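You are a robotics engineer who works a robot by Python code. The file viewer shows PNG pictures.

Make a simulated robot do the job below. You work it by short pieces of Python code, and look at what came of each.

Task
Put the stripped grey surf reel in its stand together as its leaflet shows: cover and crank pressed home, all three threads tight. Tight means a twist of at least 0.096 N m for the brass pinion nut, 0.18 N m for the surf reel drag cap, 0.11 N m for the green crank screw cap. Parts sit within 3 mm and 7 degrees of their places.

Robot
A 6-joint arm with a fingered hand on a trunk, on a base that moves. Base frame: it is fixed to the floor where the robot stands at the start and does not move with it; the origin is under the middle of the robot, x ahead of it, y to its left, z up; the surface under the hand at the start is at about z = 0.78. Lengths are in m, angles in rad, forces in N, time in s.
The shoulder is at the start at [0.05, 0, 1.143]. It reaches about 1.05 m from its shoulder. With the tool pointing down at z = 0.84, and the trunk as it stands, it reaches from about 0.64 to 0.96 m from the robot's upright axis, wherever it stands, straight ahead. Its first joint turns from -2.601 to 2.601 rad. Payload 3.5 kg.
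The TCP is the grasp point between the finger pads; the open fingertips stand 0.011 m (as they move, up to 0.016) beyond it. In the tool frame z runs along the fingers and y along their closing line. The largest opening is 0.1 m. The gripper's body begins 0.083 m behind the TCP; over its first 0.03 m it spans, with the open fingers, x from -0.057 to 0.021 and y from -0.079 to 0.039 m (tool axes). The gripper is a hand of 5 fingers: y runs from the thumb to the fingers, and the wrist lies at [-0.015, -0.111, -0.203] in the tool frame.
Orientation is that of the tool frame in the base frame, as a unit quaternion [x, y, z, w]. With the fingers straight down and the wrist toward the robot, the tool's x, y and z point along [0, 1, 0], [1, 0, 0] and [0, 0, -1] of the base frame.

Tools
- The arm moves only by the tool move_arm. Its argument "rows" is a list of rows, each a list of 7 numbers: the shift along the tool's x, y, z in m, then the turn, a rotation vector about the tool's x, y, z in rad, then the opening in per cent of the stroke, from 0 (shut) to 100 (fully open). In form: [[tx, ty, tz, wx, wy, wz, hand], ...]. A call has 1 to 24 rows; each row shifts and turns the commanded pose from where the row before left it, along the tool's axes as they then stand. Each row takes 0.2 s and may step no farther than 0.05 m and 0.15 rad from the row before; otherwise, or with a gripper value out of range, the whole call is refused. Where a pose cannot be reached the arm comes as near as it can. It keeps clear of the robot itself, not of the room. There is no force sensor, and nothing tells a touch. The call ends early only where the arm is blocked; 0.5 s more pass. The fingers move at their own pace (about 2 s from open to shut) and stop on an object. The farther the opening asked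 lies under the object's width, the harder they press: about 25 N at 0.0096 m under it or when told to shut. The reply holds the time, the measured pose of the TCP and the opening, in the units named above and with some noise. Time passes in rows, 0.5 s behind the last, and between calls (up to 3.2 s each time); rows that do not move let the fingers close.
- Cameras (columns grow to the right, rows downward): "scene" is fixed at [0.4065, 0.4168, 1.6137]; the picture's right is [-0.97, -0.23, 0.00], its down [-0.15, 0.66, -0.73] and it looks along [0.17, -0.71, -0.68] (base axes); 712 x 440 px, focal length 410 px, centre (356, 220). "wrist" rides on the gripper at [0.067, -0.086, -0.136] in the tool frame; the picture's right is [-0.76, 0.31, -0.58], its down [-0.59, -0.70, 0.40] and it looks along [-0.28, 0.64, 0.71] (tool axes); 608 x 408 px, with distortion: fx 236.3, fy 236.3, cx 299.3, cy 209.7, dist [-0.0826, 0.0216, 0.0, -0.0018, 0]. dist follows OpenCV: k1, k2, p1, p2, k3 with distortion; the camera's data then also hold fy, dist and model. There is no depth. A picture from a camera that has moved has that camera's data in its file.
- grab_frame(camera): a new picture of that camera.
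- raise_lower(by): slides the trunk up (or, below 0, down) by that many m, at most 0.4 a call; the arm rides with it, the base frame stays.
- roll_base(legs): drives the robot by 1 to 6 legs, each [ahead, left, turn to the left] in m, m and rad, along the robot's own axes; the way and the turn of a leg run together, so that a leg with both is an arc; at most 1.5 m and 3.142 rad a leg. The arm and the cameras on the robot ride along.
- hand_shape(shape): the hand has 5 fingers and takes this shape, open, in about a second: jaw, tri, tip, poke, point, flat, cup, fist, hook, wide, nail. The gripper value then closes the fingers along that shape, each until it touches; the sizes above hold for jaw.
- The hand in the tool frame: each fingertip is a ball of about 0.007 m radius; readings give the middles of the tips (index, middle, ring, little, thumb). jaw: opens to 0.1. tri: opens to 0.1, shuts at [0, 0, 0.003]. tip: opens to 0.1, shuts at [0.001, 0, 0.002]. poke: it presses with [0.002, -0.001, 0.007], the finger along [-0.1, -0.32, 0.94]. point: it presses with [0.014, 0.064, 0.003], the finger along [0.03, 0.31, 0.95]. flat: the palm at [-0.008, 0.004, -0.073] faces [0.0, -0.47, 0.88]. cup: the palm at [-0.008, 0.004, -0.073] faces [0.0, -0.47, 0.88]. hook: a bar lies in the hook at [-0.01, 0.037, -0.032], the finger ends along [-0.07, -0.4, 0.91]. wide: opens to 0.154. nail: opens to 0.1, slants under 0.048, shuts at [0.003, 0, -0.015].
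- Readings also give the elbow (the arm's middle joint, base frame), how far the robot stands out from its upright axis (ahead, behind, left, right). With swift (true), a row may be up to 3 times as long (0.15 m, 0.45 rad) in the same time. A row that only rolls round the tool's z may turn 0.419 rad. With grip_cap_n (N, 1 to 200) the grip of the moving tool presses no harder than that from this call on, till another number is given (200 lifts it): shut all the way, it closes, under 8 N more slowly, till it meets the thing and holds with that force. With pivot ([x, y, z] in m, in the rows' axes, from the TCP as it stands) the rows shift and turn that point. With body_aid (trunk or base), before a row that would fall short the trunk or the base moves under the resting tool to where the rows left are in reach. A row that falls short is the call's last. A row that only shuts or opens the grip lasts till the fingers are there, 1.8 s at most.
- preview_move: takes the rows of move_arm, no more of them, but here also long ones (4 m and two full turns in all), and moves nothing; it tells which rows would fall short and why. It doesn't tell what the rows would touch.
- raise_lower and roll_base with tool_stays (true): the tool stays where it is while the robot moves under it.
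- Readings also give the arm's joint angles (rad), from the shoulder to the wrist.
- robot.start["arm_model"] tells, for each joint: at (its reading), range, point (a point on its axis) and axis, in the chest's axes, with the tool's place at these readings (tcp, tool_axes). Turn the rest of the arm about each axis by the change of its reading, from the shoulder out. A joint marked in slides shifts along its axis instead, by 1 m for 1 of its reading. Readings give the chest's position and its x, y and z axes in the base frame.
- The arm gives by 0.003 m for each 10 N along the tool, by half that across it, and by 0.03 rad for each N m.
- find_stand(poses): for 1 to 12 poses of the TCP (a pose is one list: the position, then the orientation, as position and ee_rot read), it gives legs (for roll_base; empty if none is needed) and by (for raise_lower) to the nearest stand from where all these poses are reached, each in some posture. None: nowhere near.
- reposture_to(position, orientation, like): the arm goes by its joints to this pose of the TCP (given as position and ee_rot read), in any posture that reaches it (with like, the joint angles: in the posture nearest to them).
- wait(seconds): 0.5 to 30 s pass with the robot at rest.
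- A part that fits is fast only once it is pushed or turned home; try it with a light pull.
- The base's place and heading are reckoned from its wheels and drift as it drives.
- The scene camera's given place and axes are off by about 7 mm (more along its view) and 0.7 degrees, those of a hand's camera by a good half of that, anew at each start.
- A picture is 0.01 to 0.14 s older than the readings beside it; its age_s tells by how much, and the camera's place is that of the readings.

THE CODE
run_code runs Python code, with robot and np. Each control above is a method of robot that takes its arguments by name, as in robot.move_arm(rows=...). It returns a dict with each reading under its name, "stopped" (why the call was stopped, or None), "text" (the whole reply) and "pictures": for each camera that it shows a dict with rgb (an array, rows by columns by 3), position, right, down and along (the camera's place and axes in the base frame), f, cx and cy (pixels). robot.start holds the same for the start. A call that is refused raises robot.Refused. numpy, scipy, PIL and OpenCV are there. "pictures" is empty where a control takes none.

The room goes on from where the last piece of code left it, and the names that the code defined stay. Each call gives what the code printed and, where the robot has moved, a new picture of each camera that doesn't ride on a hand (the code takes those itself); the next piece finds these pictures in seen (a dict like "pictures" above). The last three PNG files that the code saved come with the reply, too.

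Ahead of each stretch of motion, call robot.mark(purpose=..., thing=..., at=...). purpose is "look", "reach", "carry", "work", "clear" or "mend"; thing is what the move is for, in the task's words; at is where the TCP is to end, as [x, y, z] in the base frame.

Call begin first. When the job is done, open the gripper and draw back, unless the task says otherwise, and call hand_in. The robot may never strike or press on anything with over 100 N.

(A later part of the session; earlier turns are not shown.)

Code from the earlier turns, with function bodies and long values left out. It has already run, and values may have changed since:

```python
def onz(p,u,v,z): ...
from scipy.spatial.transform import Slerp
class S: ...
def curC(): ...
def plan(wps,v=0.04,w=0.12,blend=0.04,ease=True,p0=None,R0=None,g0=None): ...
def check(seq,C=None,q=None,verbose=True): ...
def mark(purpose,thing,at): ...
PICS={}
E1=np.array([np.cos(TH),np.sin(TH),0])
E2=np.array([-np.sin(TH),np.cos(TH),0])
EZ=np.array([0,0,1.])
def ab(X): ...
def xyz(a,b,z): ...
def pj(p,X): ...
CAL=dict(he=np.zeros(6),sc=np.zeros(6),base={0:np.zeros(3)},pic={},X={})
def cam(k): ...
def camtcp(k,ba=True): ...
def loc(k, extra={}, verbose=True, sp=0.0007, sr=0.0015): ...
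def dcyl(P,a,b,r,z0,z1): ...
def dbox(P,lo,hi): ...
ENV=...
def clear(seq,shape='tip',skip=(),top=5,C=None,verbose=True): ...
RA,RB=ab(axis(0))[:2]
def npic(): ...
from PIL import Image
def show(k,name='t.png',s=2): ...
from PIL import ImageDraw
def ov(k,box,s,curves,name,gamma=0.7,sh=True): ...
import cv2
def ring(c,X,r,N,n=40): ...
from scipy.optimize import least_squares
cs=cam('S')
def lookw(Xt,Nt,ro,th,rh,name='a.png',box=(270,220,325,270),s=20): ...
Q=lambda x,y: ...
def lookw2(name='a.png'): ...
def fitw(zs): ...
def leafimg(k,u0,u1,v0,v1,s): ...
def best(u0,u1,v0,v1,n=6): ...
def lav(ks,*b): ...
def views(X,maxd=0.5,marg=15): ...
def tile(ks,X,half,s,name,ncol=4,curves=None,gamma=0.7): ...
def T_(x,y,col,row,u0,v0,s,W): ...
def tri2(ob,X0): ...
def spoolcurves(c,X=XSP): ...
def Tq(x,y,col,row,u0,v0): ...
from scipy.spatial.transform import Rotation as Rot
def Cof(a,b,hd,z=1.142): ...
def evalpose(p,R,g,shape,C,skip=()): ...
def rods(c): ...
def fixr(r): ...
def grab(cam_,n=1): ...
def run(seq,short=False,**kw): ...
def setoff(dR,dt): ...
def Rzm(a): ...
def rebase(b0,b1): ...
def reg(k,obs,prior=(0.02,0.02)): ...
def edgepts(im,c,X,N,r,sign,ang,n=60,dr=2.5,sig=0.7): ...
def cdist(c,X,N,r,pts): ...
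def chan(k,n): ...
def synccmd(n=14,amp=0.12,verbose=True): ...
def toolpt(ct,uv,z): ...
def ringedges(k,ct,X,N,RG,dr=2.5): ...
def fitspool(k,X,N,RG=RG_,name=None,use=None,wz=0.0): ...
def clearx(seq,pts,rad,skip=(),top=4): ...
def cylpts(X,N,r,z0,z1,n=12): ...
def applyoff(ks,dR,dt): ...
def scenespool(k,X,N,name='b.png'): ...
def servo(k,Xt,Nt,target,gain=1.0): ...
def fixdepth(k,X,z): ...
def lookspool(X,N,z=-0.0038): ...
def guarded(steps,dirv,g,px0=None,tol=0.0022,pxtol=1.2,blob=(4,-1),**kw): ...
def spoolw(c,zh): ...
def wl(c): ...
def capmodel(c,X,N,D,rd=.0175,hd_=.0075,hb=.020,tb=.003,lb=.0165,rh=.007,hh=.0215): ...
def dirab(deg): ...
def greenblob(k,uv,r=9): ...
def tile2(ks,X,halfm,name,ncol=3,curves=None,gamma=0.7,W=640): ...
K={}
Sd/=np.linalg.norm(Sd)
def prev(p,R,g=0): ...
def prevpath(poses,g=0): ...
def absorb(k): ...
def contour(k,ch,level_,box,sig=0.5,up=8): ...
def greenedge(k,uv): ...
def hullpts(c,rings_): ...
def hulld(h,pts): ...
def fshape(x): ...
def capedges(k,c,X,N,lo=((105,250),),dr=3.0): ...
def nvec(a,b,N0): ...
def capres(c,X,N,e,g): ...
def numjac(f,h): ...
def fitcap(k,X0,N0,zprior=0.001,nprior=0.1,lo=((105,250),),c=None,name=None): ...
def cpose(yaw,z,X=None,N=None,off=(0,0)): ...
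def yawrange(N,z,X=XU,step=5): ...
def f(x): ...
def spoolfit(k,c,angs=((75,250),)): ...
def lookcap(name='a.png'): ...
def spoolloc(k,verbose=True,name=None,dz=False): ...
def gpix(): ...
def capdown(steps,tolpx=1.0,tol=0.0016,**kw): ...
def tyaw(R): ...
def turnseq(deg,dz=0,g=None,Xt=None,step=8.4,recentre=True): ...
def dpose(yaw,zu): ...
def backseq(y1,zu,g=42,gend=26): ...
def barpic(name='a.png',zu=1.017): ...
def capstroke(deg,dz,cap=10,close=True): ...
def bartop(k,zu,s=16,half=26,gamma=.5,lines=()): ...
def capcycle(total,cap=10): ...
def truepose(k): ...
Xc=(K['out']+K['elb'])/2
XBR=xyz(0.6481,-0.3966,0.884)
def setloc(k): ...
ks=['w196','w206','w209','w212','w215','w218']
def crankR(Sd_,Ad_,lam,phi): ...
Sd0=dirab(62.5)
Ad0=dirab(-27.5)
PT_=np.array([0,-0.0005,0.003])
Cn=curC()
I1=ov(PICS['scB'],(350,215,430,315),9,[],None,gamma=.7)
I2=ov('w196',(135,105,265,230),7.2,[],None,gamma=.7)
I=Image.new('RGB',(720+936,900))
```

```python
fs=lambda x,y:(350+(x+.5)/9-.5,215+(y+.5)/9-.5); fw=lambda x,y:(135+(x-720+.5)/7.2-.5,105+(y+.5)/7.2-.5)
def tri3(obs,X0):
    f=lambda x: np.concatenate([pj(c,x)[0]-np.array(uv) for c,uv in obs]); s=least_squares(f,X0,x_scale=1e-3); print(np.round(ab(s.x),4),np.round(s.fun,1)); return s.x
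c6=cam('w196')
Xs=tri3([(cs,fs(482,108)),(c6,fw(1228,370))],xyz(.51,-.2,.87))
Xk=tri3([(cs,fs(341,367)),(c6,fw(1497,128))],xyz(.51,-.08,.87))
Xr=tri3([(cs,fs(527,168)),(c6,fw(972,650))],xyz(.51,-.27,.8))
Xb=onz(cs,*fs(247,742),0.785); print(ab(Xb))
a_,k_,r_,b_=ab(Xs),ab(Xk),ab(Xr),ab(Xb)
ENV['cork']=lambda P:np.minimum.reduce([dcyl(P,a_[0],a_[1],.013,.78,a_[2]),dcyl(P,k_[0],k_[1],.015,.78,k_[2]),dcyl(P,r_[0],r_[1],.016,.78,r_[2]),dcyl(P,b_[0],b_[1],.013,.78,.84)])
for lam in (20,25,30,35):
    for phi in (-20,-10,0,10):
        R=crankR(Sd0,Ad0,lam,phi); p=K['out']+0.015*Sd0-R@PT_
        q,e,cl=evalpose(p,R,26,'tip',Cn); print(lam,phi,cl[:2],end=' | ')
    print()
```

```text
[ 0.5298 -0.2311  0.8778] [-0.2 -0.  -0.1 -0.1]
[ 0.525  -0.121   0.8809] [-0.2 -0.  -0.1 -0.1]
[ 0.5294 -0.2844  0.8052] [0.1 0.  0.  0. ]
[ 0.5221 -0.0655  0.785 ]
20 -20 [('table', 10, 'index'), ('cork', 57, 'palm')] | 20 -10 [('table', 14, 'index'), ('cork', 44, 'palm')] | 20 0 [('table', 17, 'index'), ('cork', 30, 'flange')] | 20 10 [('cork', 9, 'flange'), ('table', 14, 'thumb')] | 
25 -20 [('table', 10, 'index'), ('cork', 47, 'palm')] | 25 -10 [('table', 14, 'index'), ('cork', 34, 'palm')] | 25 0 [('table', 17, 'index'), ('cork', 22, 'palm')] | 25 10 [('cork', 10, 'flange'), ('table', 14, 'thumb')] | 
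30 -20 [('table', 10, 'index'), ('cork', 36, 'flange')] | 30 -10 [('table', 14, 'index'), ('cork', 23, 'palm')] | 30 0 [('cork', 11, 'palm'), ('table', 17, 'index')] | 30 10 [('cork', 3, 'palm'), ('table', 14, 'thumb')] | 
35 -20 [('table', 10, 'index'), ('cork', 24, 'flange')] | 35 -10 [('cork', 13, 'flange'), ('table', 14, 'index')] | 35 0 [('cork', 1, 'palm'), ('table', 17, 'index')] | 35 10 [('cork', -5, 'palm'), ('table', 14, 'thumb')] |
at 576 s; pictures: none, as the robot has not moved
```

```python
Rp=crankR(Sd0,Ad0,25,0); pp=K['out']+0.015*Sd0-Rp@PT_
ph=pp+[0,0,0.045]-0.02*Rp[:,2]
sl=Slerp([0,1],Rot.from_matrix([S.R,Rp]))
wps=[(S.p+[0,0,0.04],S.R,36,0.025),(xyz(0.64,-0.25,1.055),sl(0.35).as_matrix(),40,0.045),(xyz(0.635,-0.17,0.95),sl(0.85).as_matrix(),50,0.045),(ph,Rp,60,0.04)]
seq=plan(wps,g0=32,blend=0.05)
check(seq); clear(seq[1:],'tri'); clear([(ph,Rp,100)],'tip'); print(prevpath([(s[0],s[1]) for s in seq]))
for s in seq: print(np.round(ab(s[0]),3),end=' ')
```

```text
n 10 max ik err 0.0 qmin [-0.51  1.32  0.    0.07 -0.67 -1.17  0.59] qmax [-0.23  1.69  0.    0.15 -0.4  -0.81  1.72] max dq 0.18
  clear: cap 24(middle@0), shaft 36(middle@0), spool 39(middle@1), cork 48(thumb@8), armL 57(middle@1)
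  clear: cork 33(thumb@0), armL 77(palm@0), table 80(index@0), boss 87(palm@0), disc 97(palm@0)
(True, 'every row is in reach')
[ 0.653 -0.357  1.046] [ 0.653 -0.351  1.069] [ 0.647 -0.309  1.065] [ 0.642 -0.267  1.054] [ 0.639 -0.232  1.03 ] [ 0.637 -0.205  0.996] [ 0.636 -0.18   0.961] [ 0.637 -0.165  0.924] [ 0.639 -0.156  0.886] [ 0.64  -0.153  0.869]
at 576 s; pictures: scene
```

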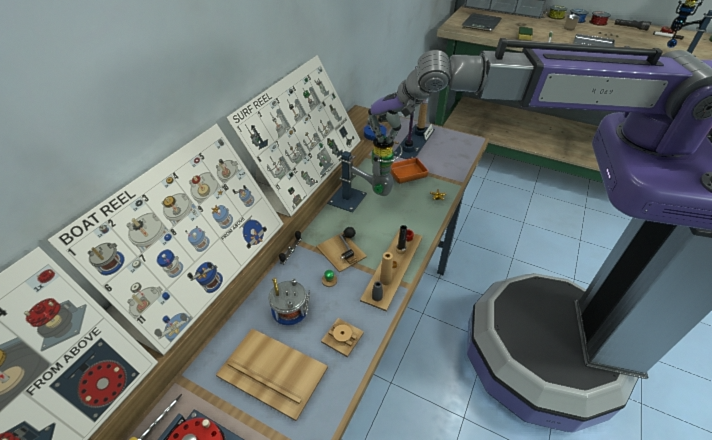

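```python
mark('clear','surf reel drag cap',S.p+[0,0,0.04])
run([(S.p,S.R,32)])
mark('reach','crank',pp)
run(seq)
r=robot.hand_shape(shape='tip'); S.last=fixr(r); S.g=100
k=npic(); loc(k,sp=.002,sr=.003); show(k,'a.png',2)
```

```text
t 577.9 pos [ 0.5458 -0.5034  1.0328] err mm [-1.7  0.9 -0.5] rot err [-0.02 -0.05  0.03] w 0.0335 q [-0.239, 1.63, 0.0, 0.073, -0.408, -1.115, 0.602] stop None
t 580.5 pos [ 0.5842 -0.3016  0.8682] err mm [ 0.5  1.2 -1.2] rot err [-0.19  0.23 -0.16] w 0.0589 q [-0.513, 1.316, 0.0, 0.148, -0.672, -0.82, 1.719] stop None
w230 tips [0.001, 0.0557, 0.0002] [0.0001, -0.0579, 0.0031]
loc w230 37 rms 0.2 [-0.65 -0.64  0.01] [-0.06 -0.2   0.02] {}
at 581 s; pictures: scene, a.png
```

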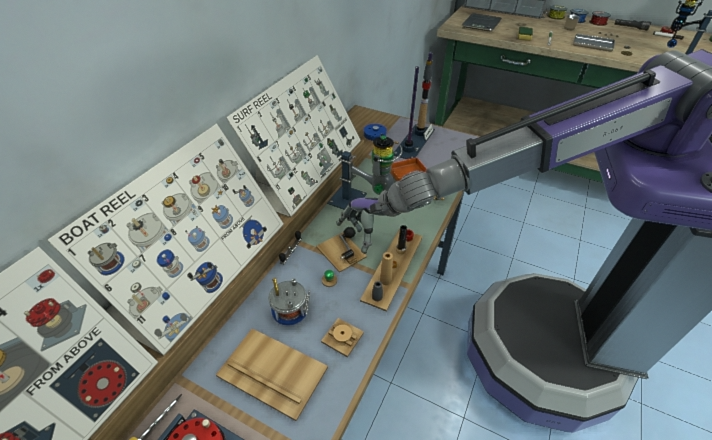

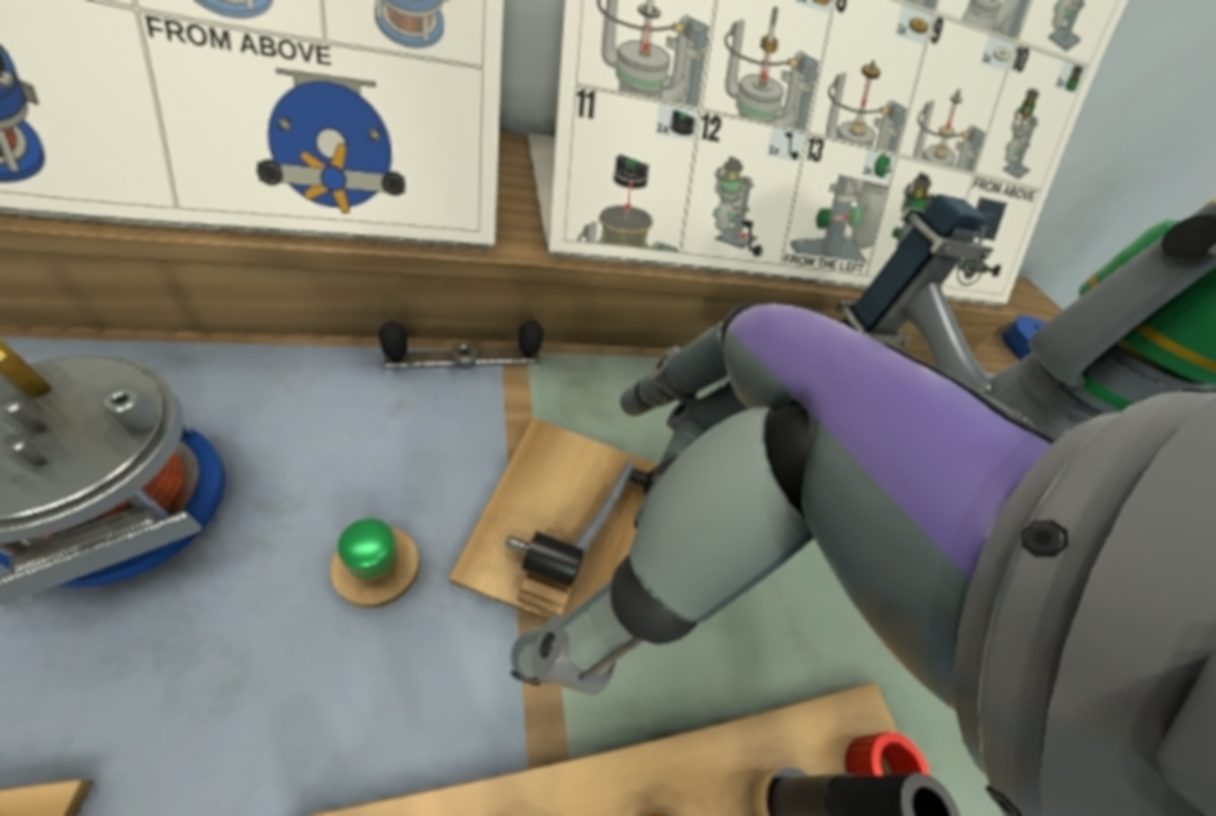

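```python
def crankmodel(c,O_,Sd_,Ad_,rh=.00875,lh=.025,rs=.0024,ls=.012):
    Up=np.cross(Ad_,Sd_); t=np.linspace(0,1,10)[:,None]
    arm=np.vstack([O_+.003*Sd_+sg*.005*Up+(.009+.056*t)*Ad_ for sg in (1,-1)])
    return [ring(c,O_,rh,Sd_,30),ring(c,O_+lh*Sd_,rh,Sd_,30),np.vstack([ring(c,O_+lh*Sd_,rs,Sd_,12),ring(c,O_+(lh+ls)*Sd_,rs,Sd_,12)]),pj(c,arm)]
c=cam('w230')
I1=ov('w230',(240,225,330,315),10,crankmodel(c,K['out'],Sd0,Ad0),None,gamma=.7); I2=ov('w230',(240,225,330,315),10,[],None,gamma=.8)
I=Image.new('RGB',(1800,900)); I.paste(I1,(0,0)); I.paste(I2,(900,0)); I.save('a.png')
PICS['scC']=grab('scene',8)
I1=ov(PICS['scC'],(315,225,375,285),15,crankmodel(cs,K['out'],Sd0,Ad0),None,gamma=.7); I2=ov(PICS['scB'],(315,225,375,285),15,[],None,gamma=.8)
I=Image.new('RGB',(1800,900)); I.paste(I1,(0,0)); I.paste(I2,(900,0)); I.save('b.png')
```

```text
at 581 s; pictures: a.png, b.png
```

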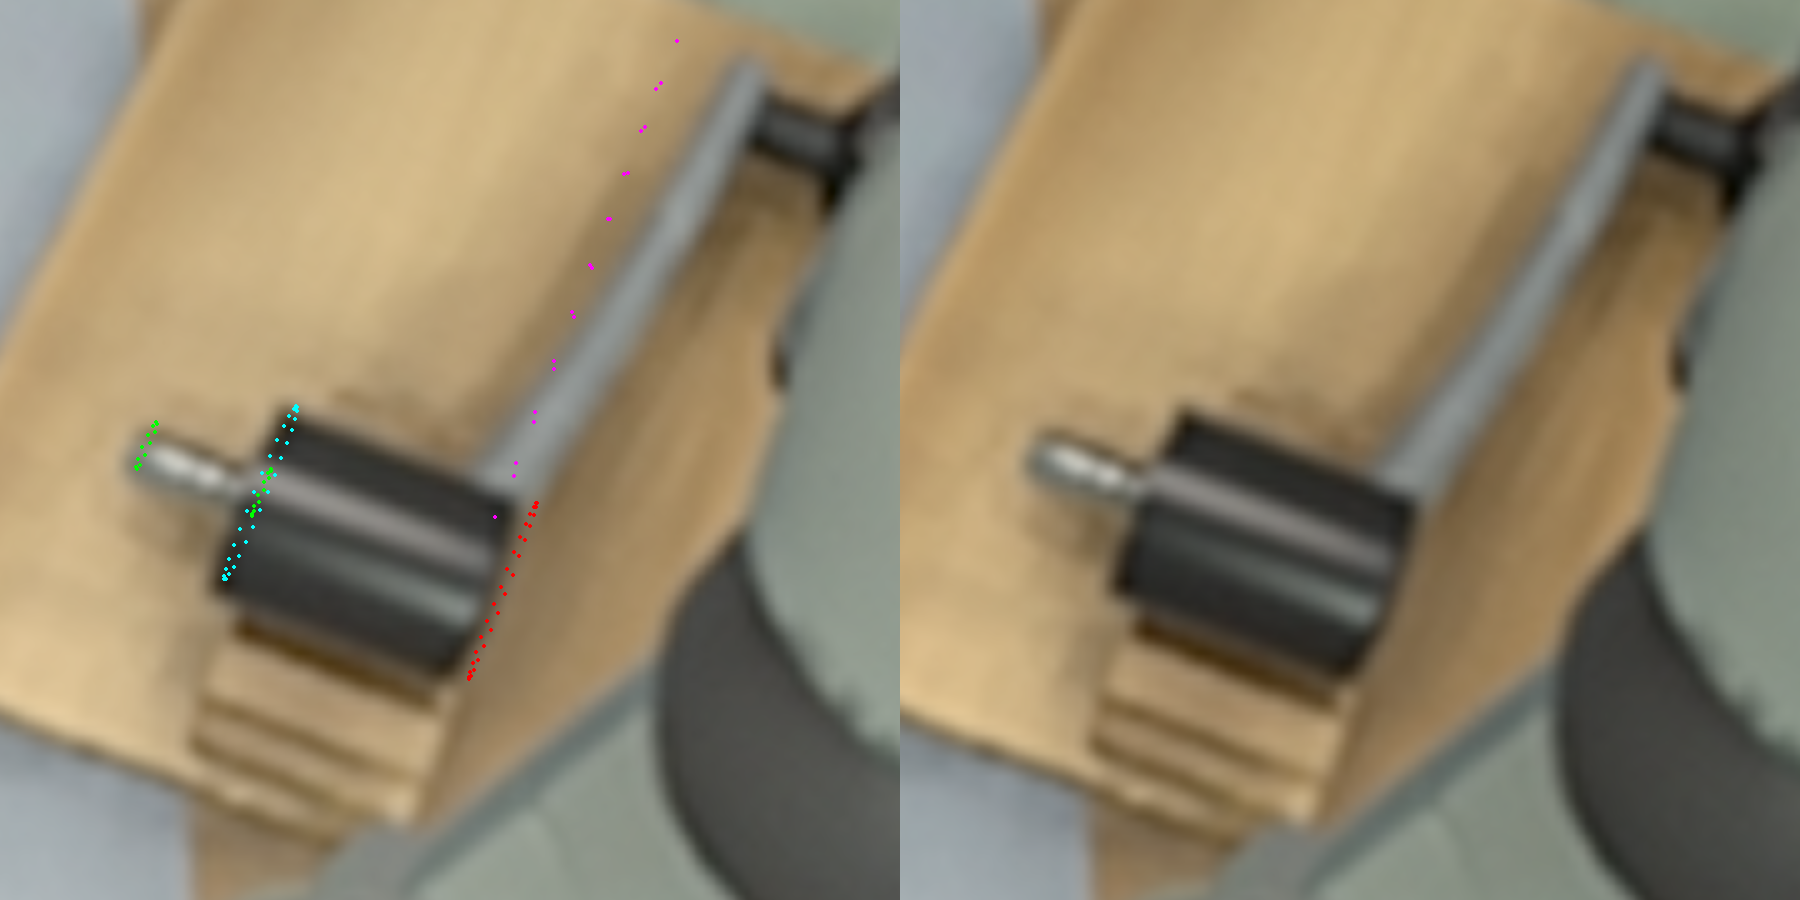

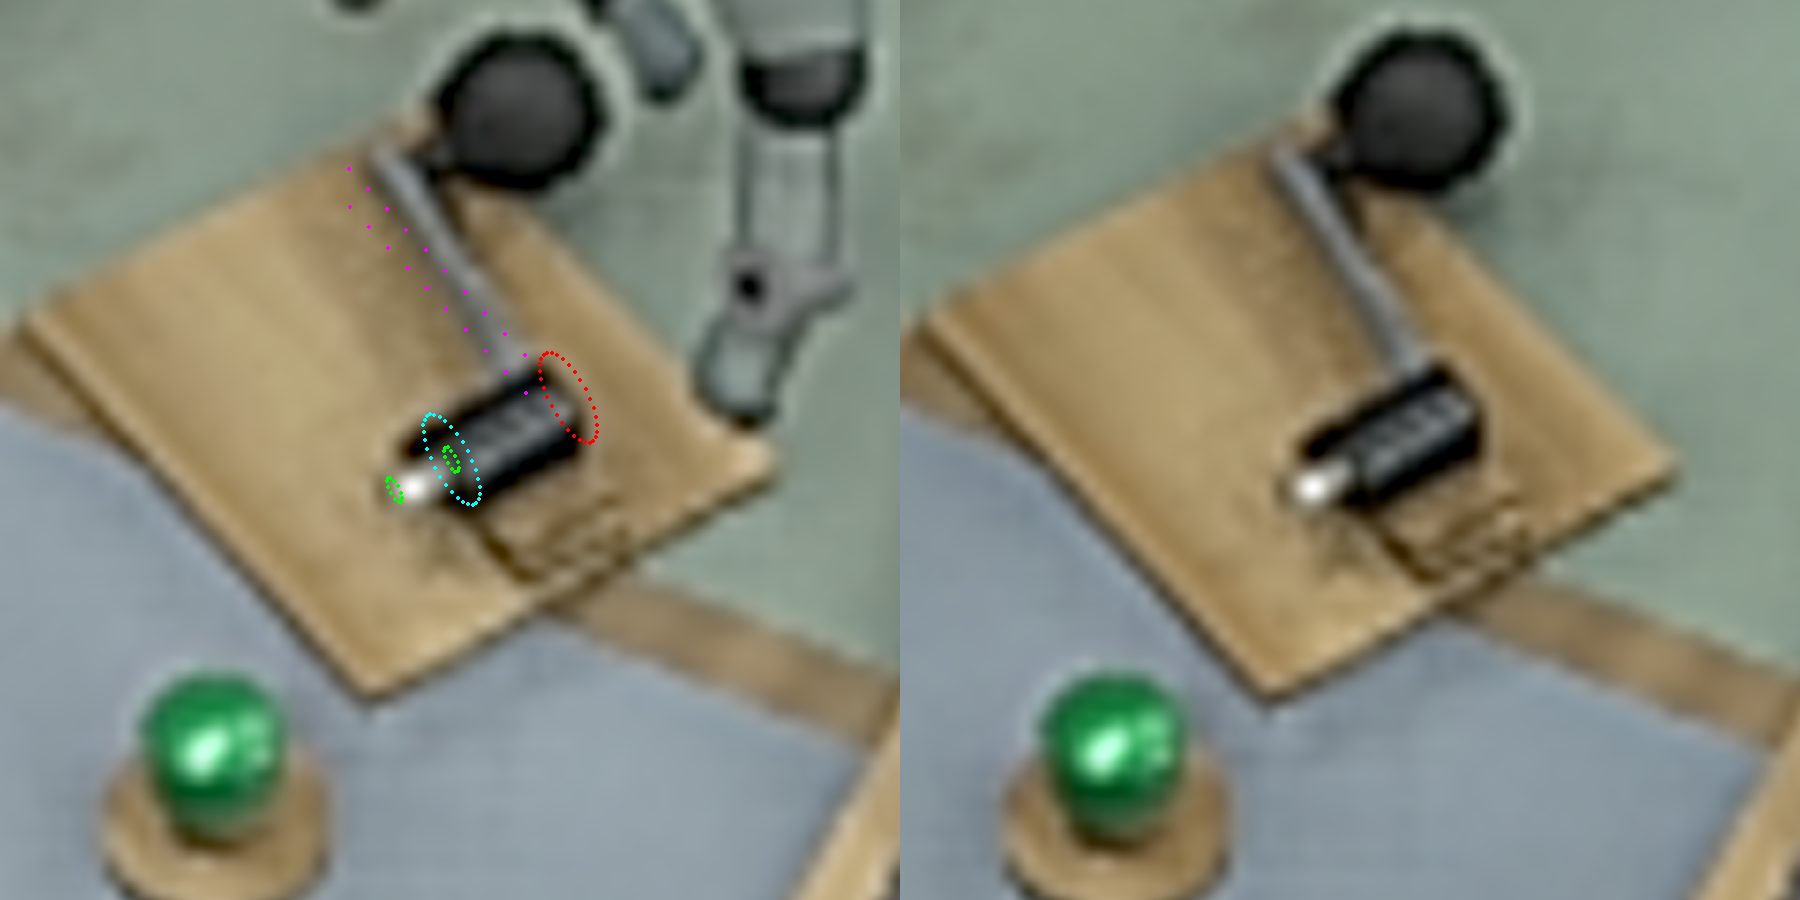

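```python
for k in ['w219','w221','w222','w223']: loc(k,sp=.002,sr=.003)
def hulledges(img,c,rings_,sign=+1,dr=2.5,n=70,sig=0.6,excl=None):
    h=hullpts(c,rings_)[:,0,:].astype(float); h=np.vstack([h,h[:1]]); L=np.r_[0,np.cumsum(np.linalg.norm(np.diff(h,axis=0),axis=1))]
    ts=np.linspace(0,L[-1],n,endpoint=False); at=lambda t:np.c_[np.interp(t%L[-1],L,h[:,0]),np.interp(t%L[-1],L,h[:,1])]
    P_=at(ts); tg=at(ts+1)-at(ts-1); nr=np.c_[tg[:,1],-tg[:,0]]; nr/=np.linalg.norm(nr,axis=1)[:,None]; nr*=np.sign(np.sum(nr*(P_-P_.mean(0)),1))[:,None]
    g=cv2.GaussianBlur(img.astype(np.float32),(0,0),sig); t=np.linspace(-dr,dr,41); out=[]
    for p,nn in zip(P_,nr):
        if excl is not None and excl(p): continue
        q=(p+t[:,None]*nn).astype(np.float32); v=cv2.remap(g,q[None,:,0],q[None,:,1],cv2.INTER_CUBIC)[0].astype(float)
        d=np.gradient(np.convolve(v,np.ones(5)/5,'same'))*sign; d[:3]=d[-3:]=-1e9; j=np.argmax(d)
        if 3<j<37 and d[j]>0.8: out.append(p+t[j]*nn)
    return np.array(out).reshape(-1,2)
def sdir(yaw,pit): return dirab(yaw)*np.cos(np.radians(pit))+EZ*np.sin(np.radians(pit))
VS=[(k,cam(k),PICS[k]['rgb']) for k in ['w230','w195','w219','w221','w196']]+[('S',cs,PICS['scB']['rgb'])]
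x=np.r_[K['out']*1e3+1.5*Sd0,62.5,0,8.75,24.]
for it in range(3):
    O_=x[:3]*1e-3; S_=sdir(x[3],x[4]); rr=[(O_,x[5]*1e-3,S_),(O_+x[6]*1e-3*S_,x[5]*1e-3,S_)]
    EDG=[hulledges(chan(np.array(im),'r'),c,rr) for k,c,im in VS]
    def f(x):
        O_=x[:3]*1e-3; S_=sdir(x[3],x[4]); rr=[(O_,x[5]*1e-3,S_),(O_+x[6]*1e-3*S_,x[5]*1e-3,S_)]
        return np.concatenate([hulld(hullpts(c,rr),e)*(1 if k in('w230','S') else .6) for (k,c,im),e in zip(VS,EDG)])
    s=least_squares(f,x,jac=numjac(f,np.array([.1,.1,.1,.3,.3,.1,.1])),loss='soft_l1',f_scale=.3); x=s.x
print(np.round(x,2),s.fun.std())
HO=x[:3]*1e-3; HS=sdir(x[3],x[4]); HR,HL=x[5]*1e-3,x[6]*1e-3
I=Image.new('RGB',(1920,1280))
for i,((k,c,im),e) in enumerate(zip(VS,EDG)):
    u=pj(c,(HO+.014*HS)[None])[0]; h=int(np.linalg.norm(pj(c,(HO+.014*HS+.03*c['right'])[None])[0]-u))+1
    m=ov({'rgb':im},(int(u[0])-h,int(u[1])-h,int(u[0])+h,int(u[1])+h),320/h,[e,np.vstack([ring(c,HO,HR,HS,24),ring(c,HO+HL*HS,HR,HS,24)]),ring(c,HO+(HL+.012)*HS,.0025,HS,10)],None); I.paste(m,(640*(i%3),640*(i//3)))
I.save('a.png')
# plane sweep of the cradle
HA=np.cross(HS,EZ); HA/=np.linalg.norm(HA)
def rect(c,im,z,s=10):
    A,Bv=np.meshgrid(np.arange(-32,32,1/s),np.arange(40,-10,-1/s)); W=HO*[1,1,0]+[0,0,z]+(A[...,None]*HA+Bv[...,None]*np.cross(EZ,HA))*1e-3
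    uv=pj(c,W.reshape(-1,3)).reshape(*A.shape,2).astype(np.float32); im=np.clip(im,0,255).astype(np.float32); im=im+1.2*(im-cv2.GaussianBlur(im,(0,0),1.2))
    o=np.clip(cv2.remap(im,uv[...,0],uv[...,1],cv2.INTER_CUBIC),0,255).astype(np.uint8); I=Image.fromarray(o); d=ImageDraw.Draw(I)
    for a in range(-30,31,10):
        for b in range(-10,41,10): d.ellipse([(a+32)*s-2,(40-b)*s-2,(a+32)*s+2,(40-b)*s+2],fill='blue')
    return I
I=Image.new('RGB',(1920,1500))
for j,z in enumerate((0.788,0.793,0.798)):
    for i,n in enumerate((0,2,1)): I.paste(rect(VS[n][1],VS[n][2],z),(640*j,500*i))
I.save('b.png')
```

```text
loc w219 15 rms 0.11 [-1.03 -3.37 -2.11] [ 0.26 -0.22  0.26] {}
loc w221 19 rms 0.05 [-0.13 -1.65 -0.05] [-0.03 -0.04 -0.12] {}
loc w222 19 rms 0.04 [-1.48 -1.01  0.13] [-0.12 -0.02  0.  ] {}
loc w223 19 rms 0.04 [-1.27 -1.28  0.31] [-0.12  0.01  0.03] {}
[ 580.82 -305.61  800.84   62.24    1.26    9.18   25.17] 0.3471230512255377
at 581 s; pictures: a.png, b.png
```

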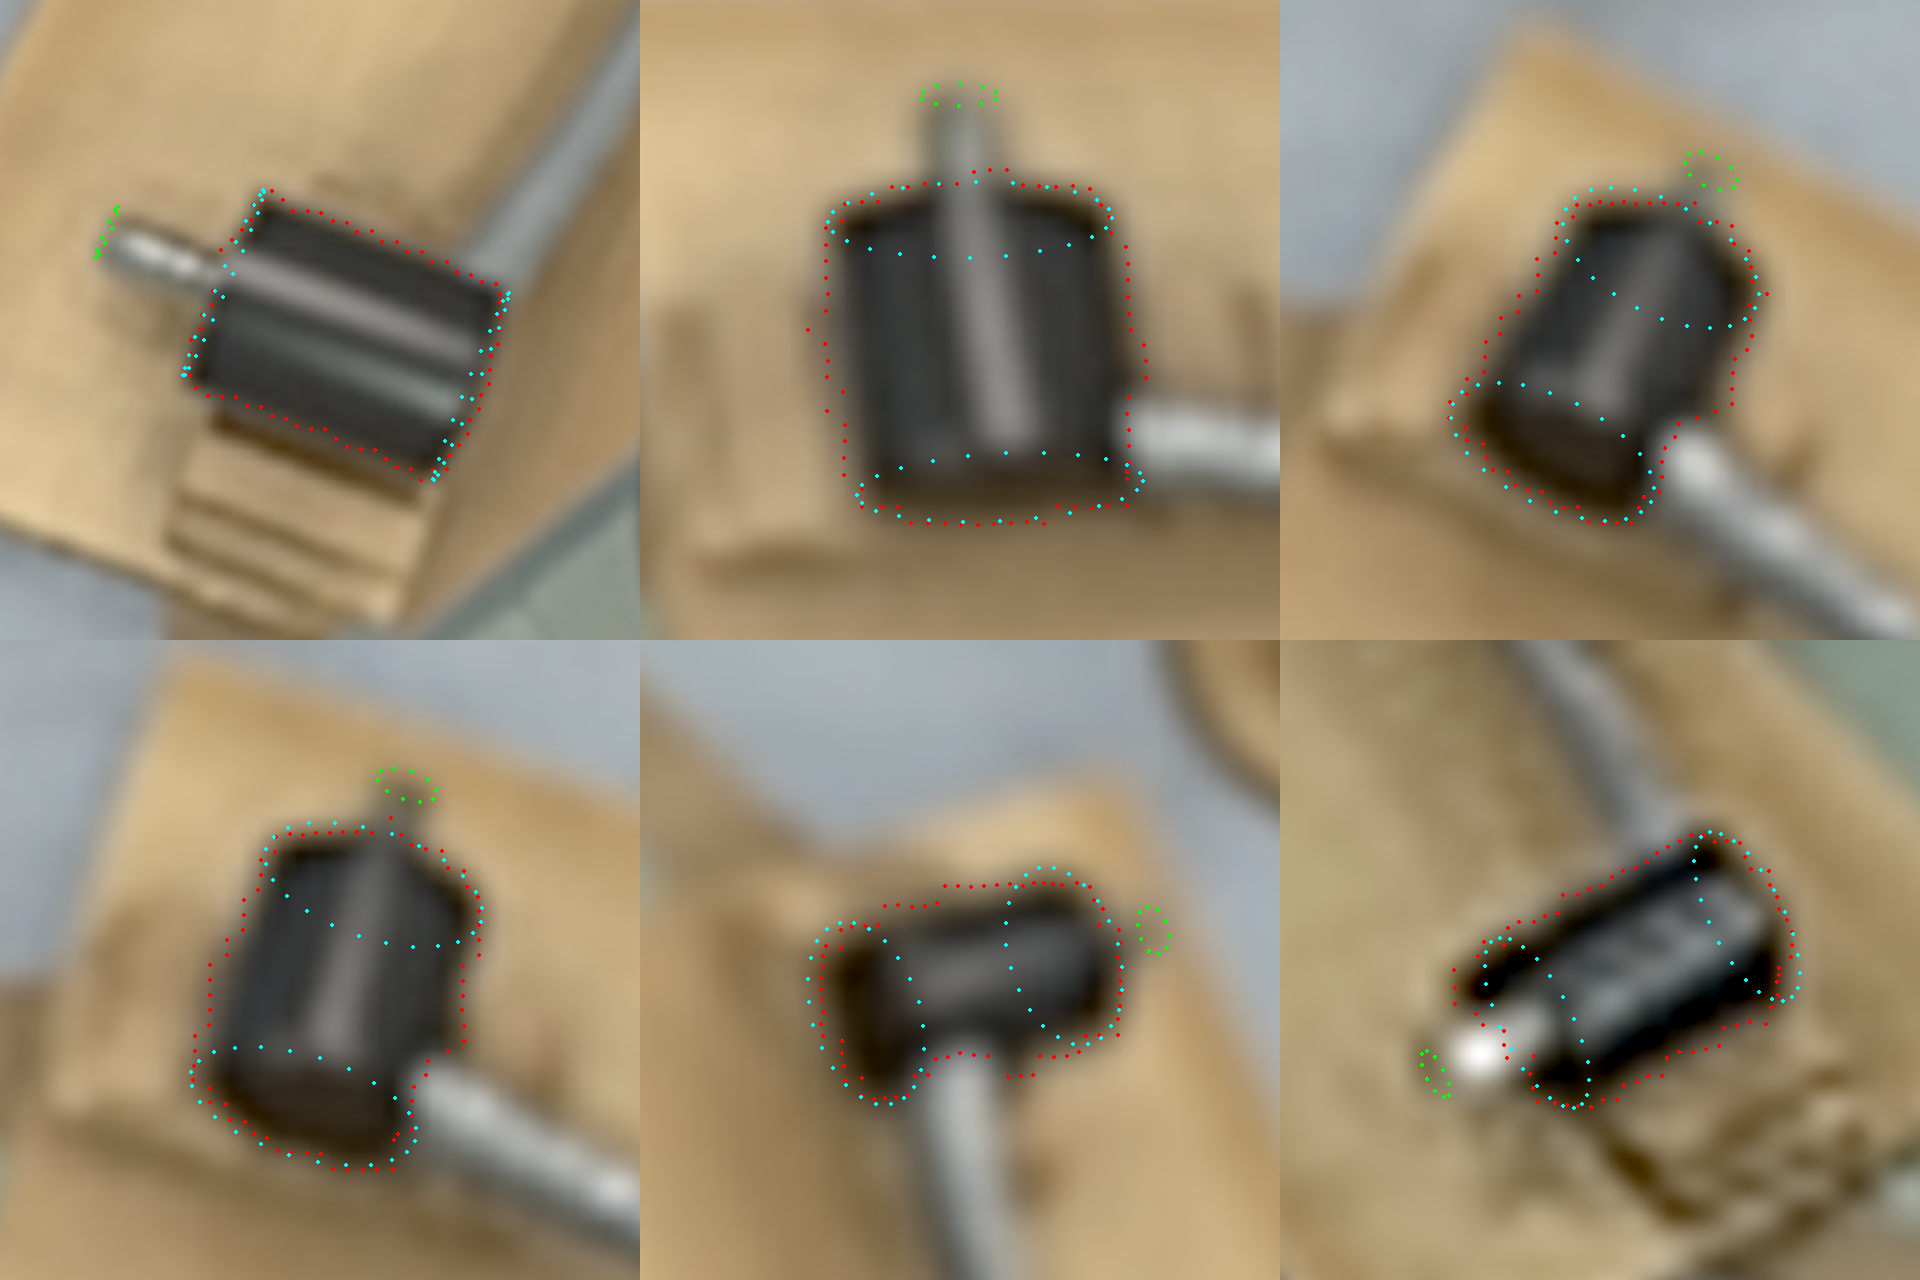

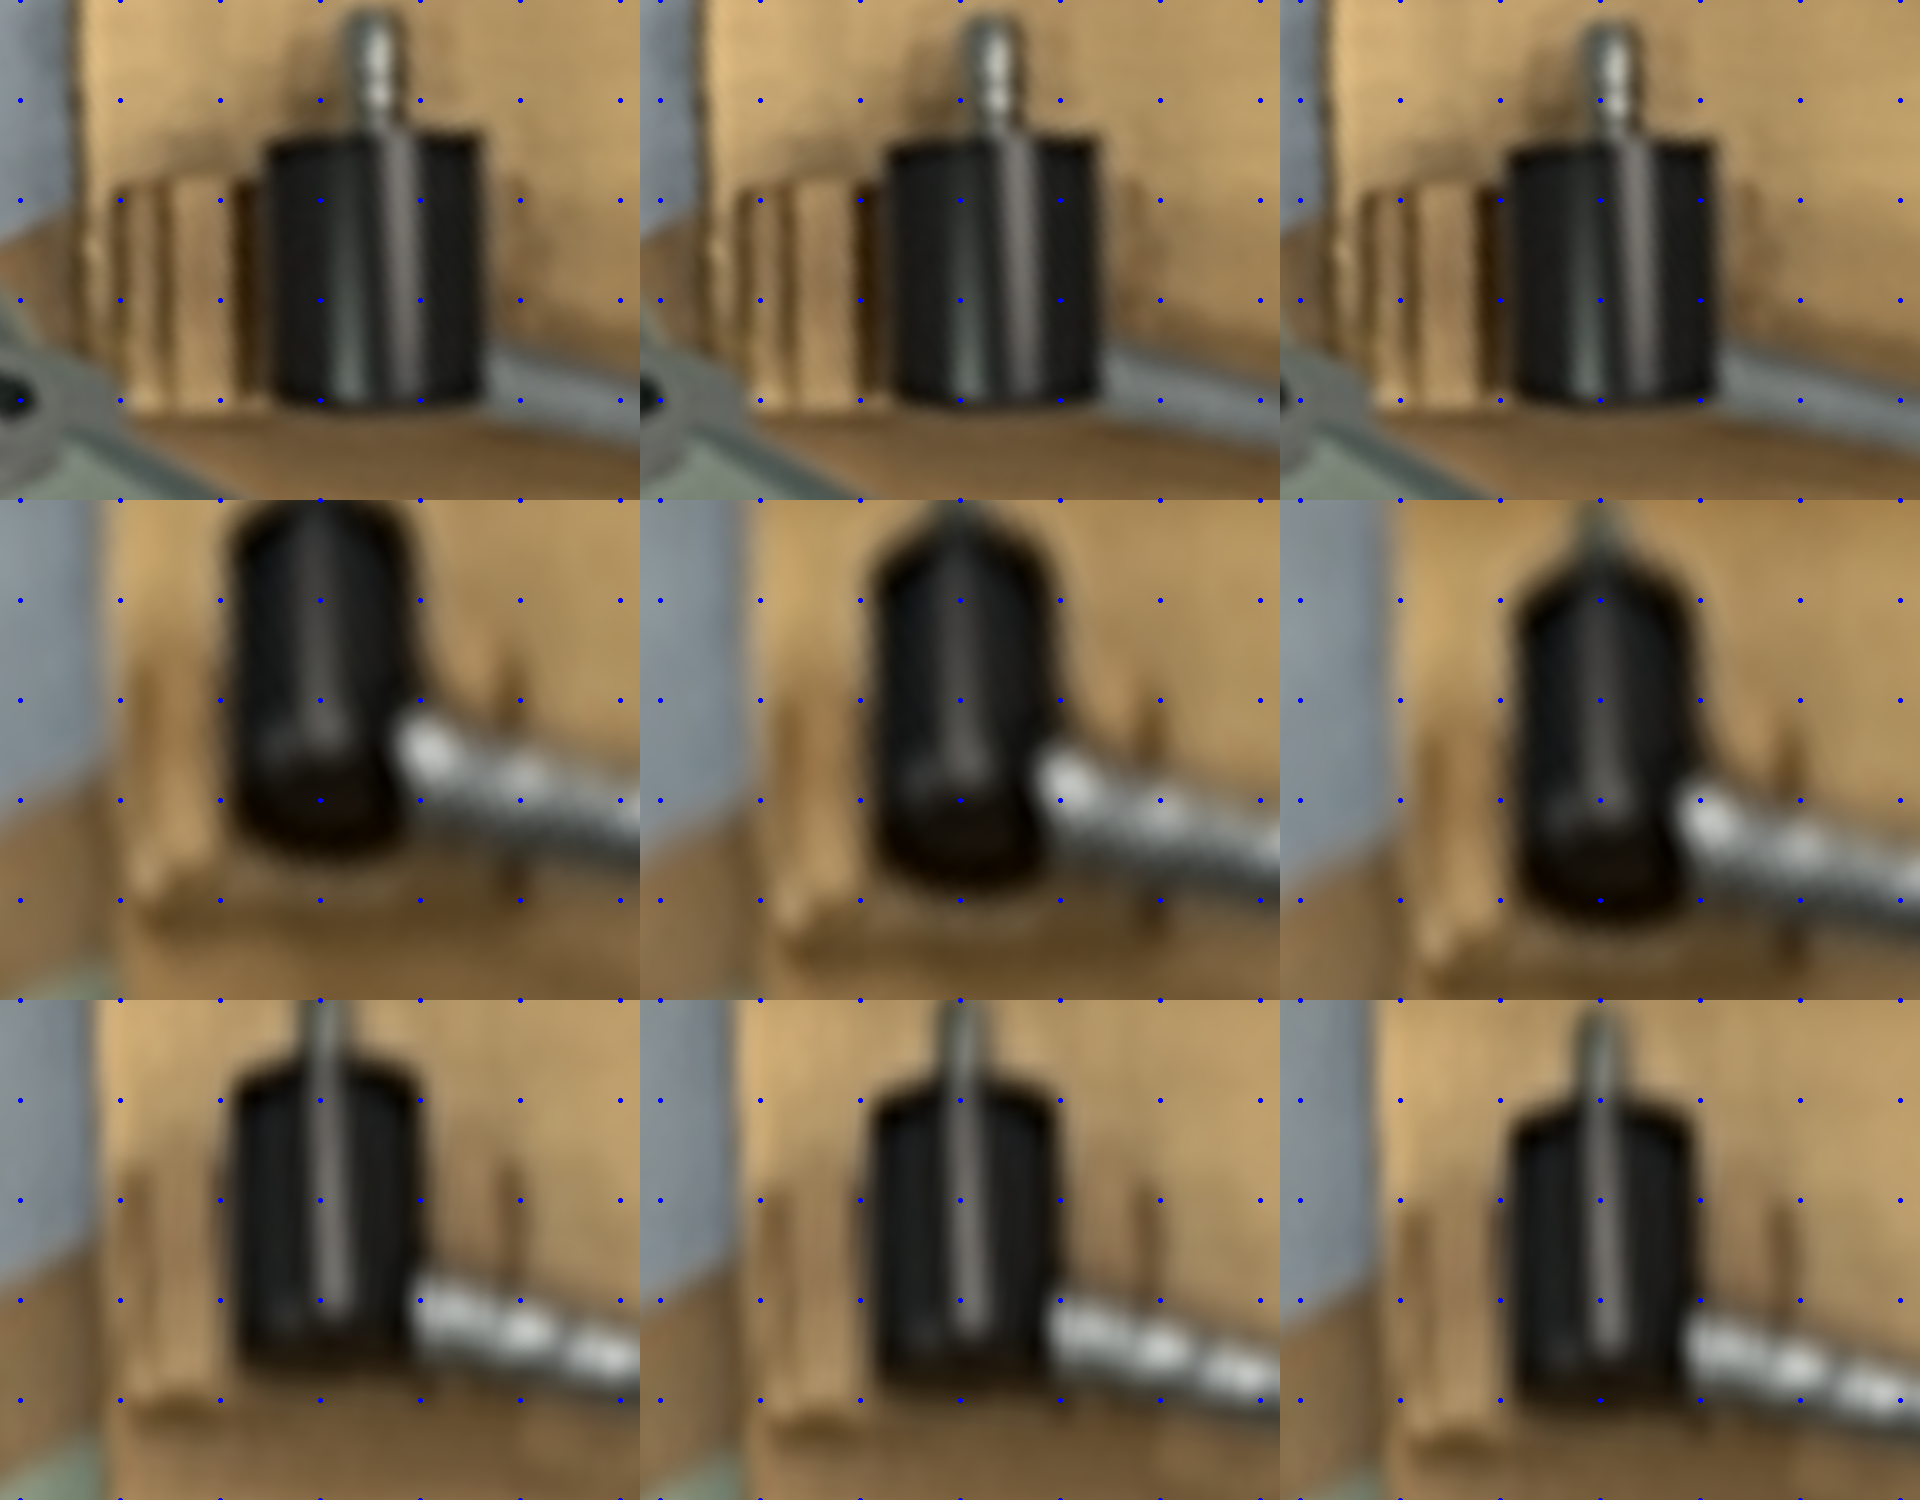

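```python
HS=dirab(62.3); HA=dirab(-27.7); HO[2]=0.8011
Rp=crankR(HS,HA,25,0); PIN=HO+0.0155*HS+[0,0,0.0004]
tp,Rt=camtcp('w230'); dcmd=np.array(S.last['position'])-tp; print('reported - true',np.round(dcmd*1e3,1))
pp=PIN-Rp@PT_+dcmd
seq=plan([(pp+[0,0,0.03],Rp,45,0.012),(pp+[0,0,0.006],Rp,28,0.008)],blend=0.01,ease=False); print(len(seq),[round(s[2]) for s in seq])
seq=[(p,R,g) for (p,R,_),g in zip(seq,np.linspace(60,28,len(seq)))]
seq=[(p,R,28) for p,R,g in seq]
clear(seq,'tip')
run(seq)
k=npic(); loc(k,sp=.002,sr=.003); c=cam(k); tp,Rt=camtcp(k)
print('pinch point in tool',np.round(Rt.T@(PIN-tp)*1e3,1),'world off',np.round((tp+Rt@PT_-PIN)@np.c_[HS,HA,EZ]*1e3,1),S.last['grip_width'])
I1=ov(k,(240,205,340,305),9,crankmodel(c,HO,HS,HA,HR,HL),None,gamma=.7); I2=ov(k,(240,205,340,305),9,[],None,gamma=.8)
I=Image.new('RGB',(1800,900)); I.paste(I1,(0,0)); I.paste(I2,(900,0)); I.save('a.png')
```

```text
reported - true [1.3 1.1 1.6]
6 [82, 63, 45, 39, 34, 28]
  clear: table 23(index@5), cork 28(palm@5), armL 82(palm@0), boss 90(palm@0), disc 101(palm@0)
t 583.2 pos [ 0.59   -0.2937  0.8118] err mm [-2.   0.6 -0. ] rot err [-0.33  0.28  0.03] w 0.0314 q [-0.518, 1.239, 0.0, 0.175, -0.723, -0.763, 1.794] stop None
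w231 tips [0.0, 0.0184, 0.0039] [0.0002, -0.0244, 0.0031]
loc w231 20 rms 0.33 [-0.45 -0.84 -1.44] [-0.03 -0.03 -0.05] {}
pinch point in tool [-2.5 -0.8  9.4] world off [-0.4  0.3  6.9] 0.0314
at 583 s; pictures: scene, a.png
```

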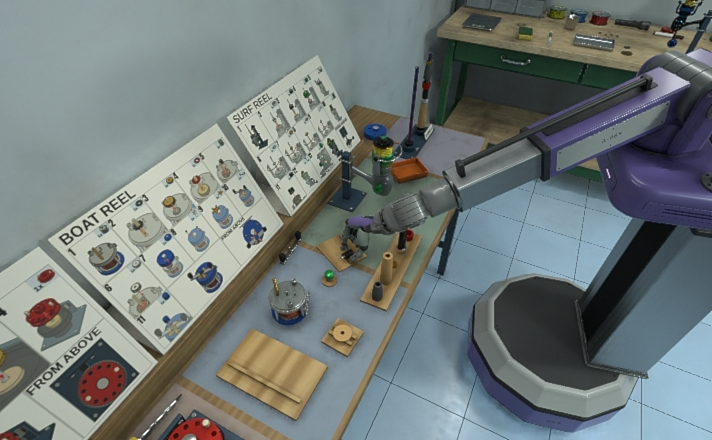

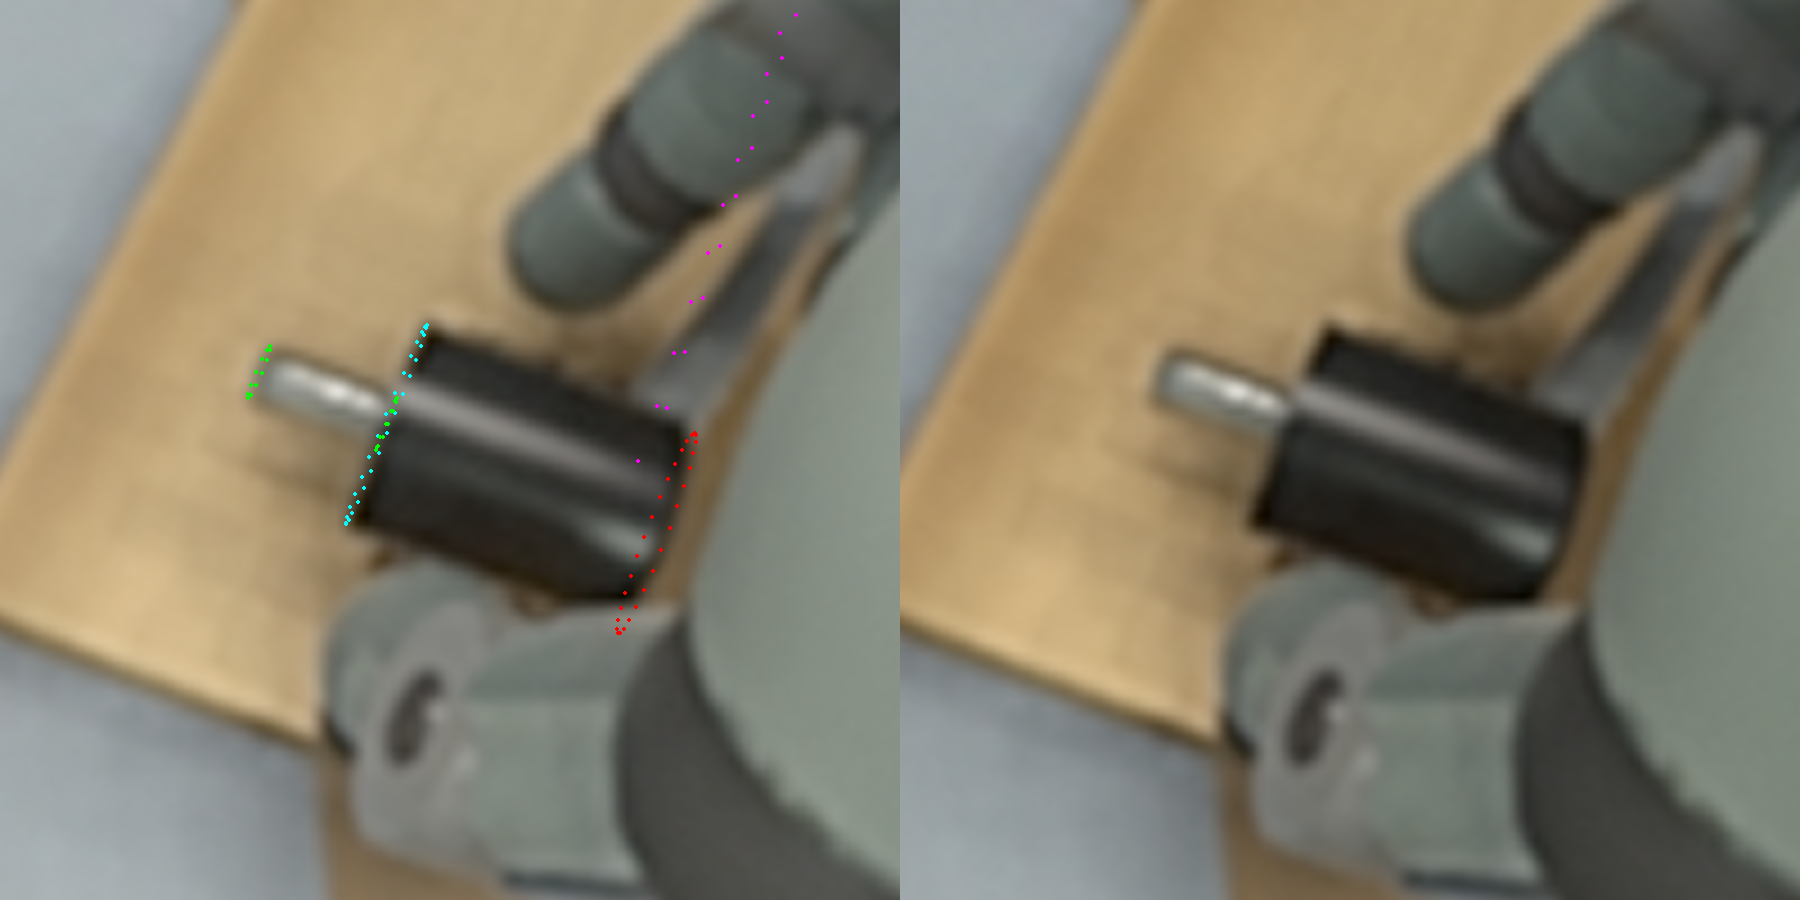

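```python
HL=0.025; LS=0.0115
run([(S.p+[0,0,-0.004]+0.0002*HS,S.R,28),(S.p+[0,0,-0.0072]+0.0003*HS,S.R,28)])
def lookpick():
    k=npic(); loc(k,sp=.002,sr=.003); c=cam(k); tp,Rt=camtcp(k)
    print('pinch point in tool',np.round(Rt.T@(PIN-tp)*1e3,1),'world off',np.round((tp+Rt@PT_-PIN)@np.c_[HS,HA,EZ]*1e3,1),S.last['grip_width'])
    I1=ov(k,(240,205,340,305),9,crankmodel(c,HO,HS,HA,HR,HL,ls=LS),None,gamma=.7); I2=ov(k,(240,205,340,305),9,[],None,gamma=.8)
    I=Image.new('RGB',(1800,900)); I.paste(I1,(0,0)); I.paste(I2,(900,0)); I.save('a.png'); return k
k=lookpick()
```

```text
t 583.9 pos [ 0.591  -0.2932  0.8049] err mm [-1.2  0.8  0.3] rot err [-0.33  0.28  0.03] w 0.027 q [-0.52, 1.229, 0.0, 0.178, -0.731, -0.756, 1.806] stop None
w232 tips [-0.0001, 0.0212, 0.0042] [0.0, -0.0219, 0.0026]
loc w232 17 rms 0.17 [-0.52  0.12 -0.56] [-0.12 -0.05  0.  ] {}
pinch point in tool [-0.4 -0.1  2. ] world off [ 0.8 -0.4 -0.8] 0.027
at 584 s; pictures: scene, a.png
```

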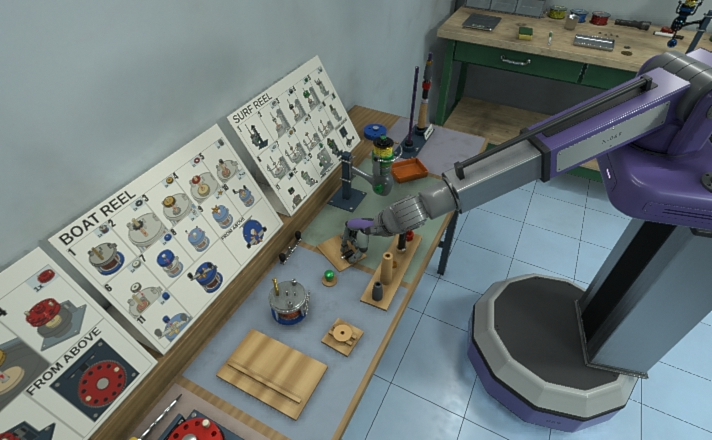

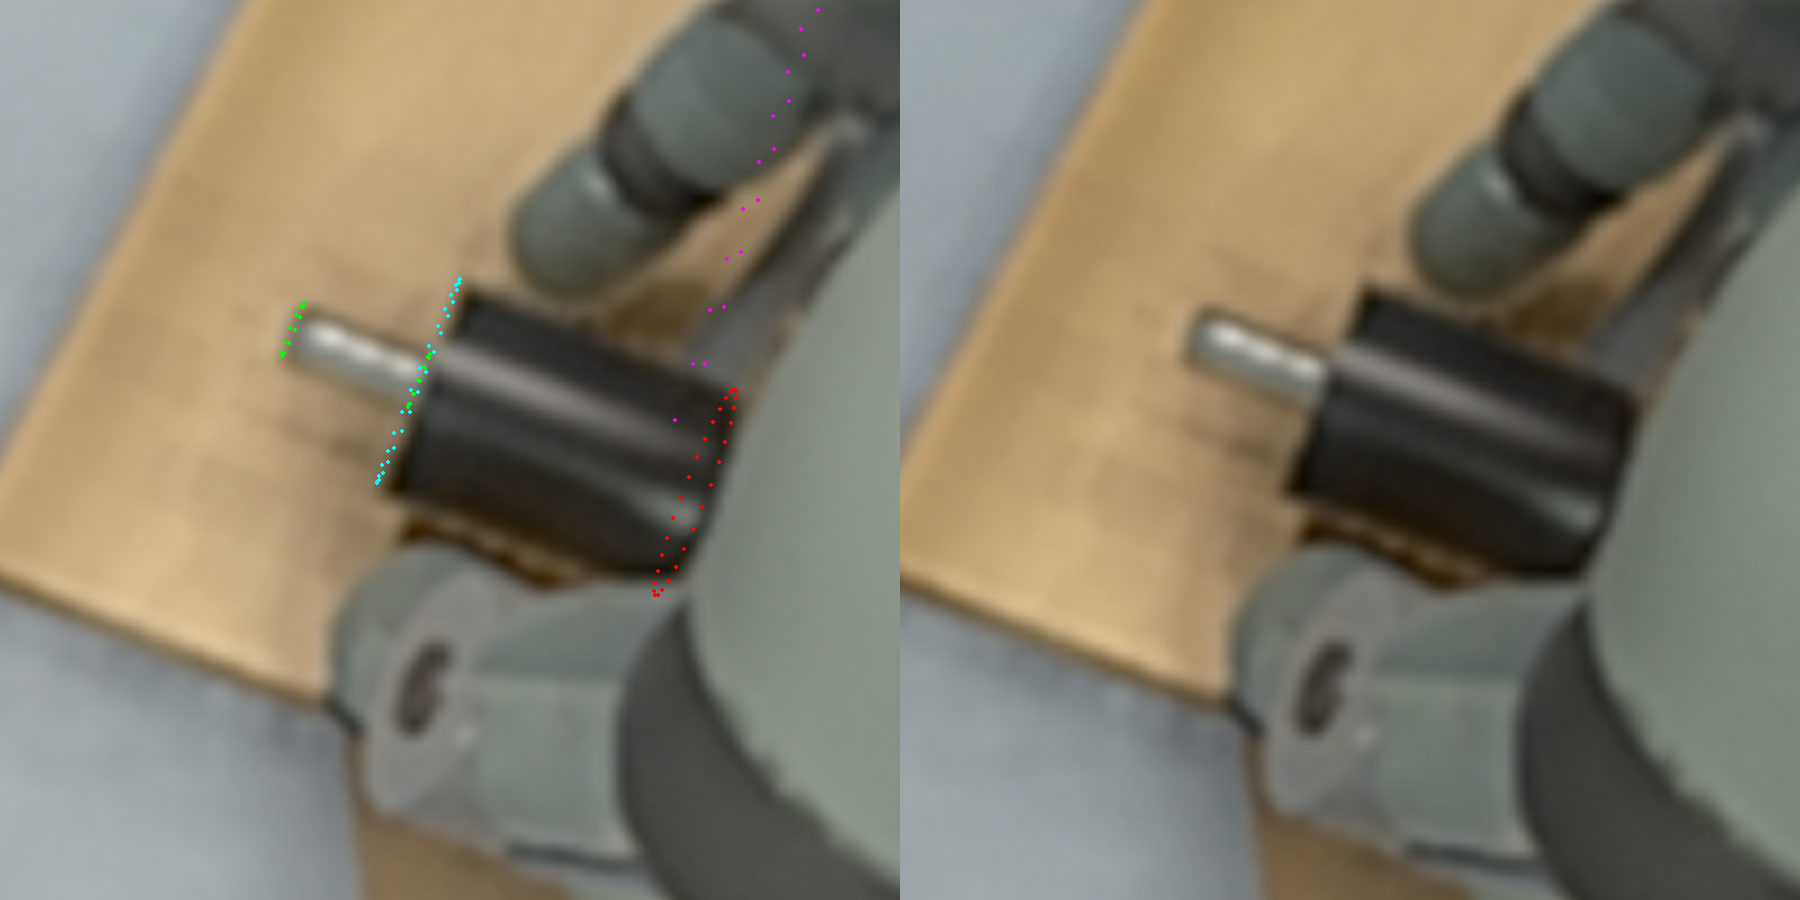

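```python
run([(S.p,S.R,0)]*3,grip_cap_n=15)
k=lookpick()
```

```text
t 585.1 pos [ 0.5909 -0.2923  0.8036] err mm [-1.3  1.7 -1. ] rot err [-0.23  0.33  0.05] w 0.0173 q [-0.52, 1.229, 0.0, 0.178, -0.73, -0.756, 1.805] stop None
w233 tips [0.0006, 0.0148, 0.003] [0.0015, -0.0159, 0.0018]
loc w233 17 rms 0.18 [ 0.88 -1.48 -0.05] [-0.14  0.   -0.02] {}
pinch point in tool [-0.4  0.4  2.8] world off [ 0.5 -0.9 -0. ] 0.0173
at 585 s; pictures: scene, a.png
```

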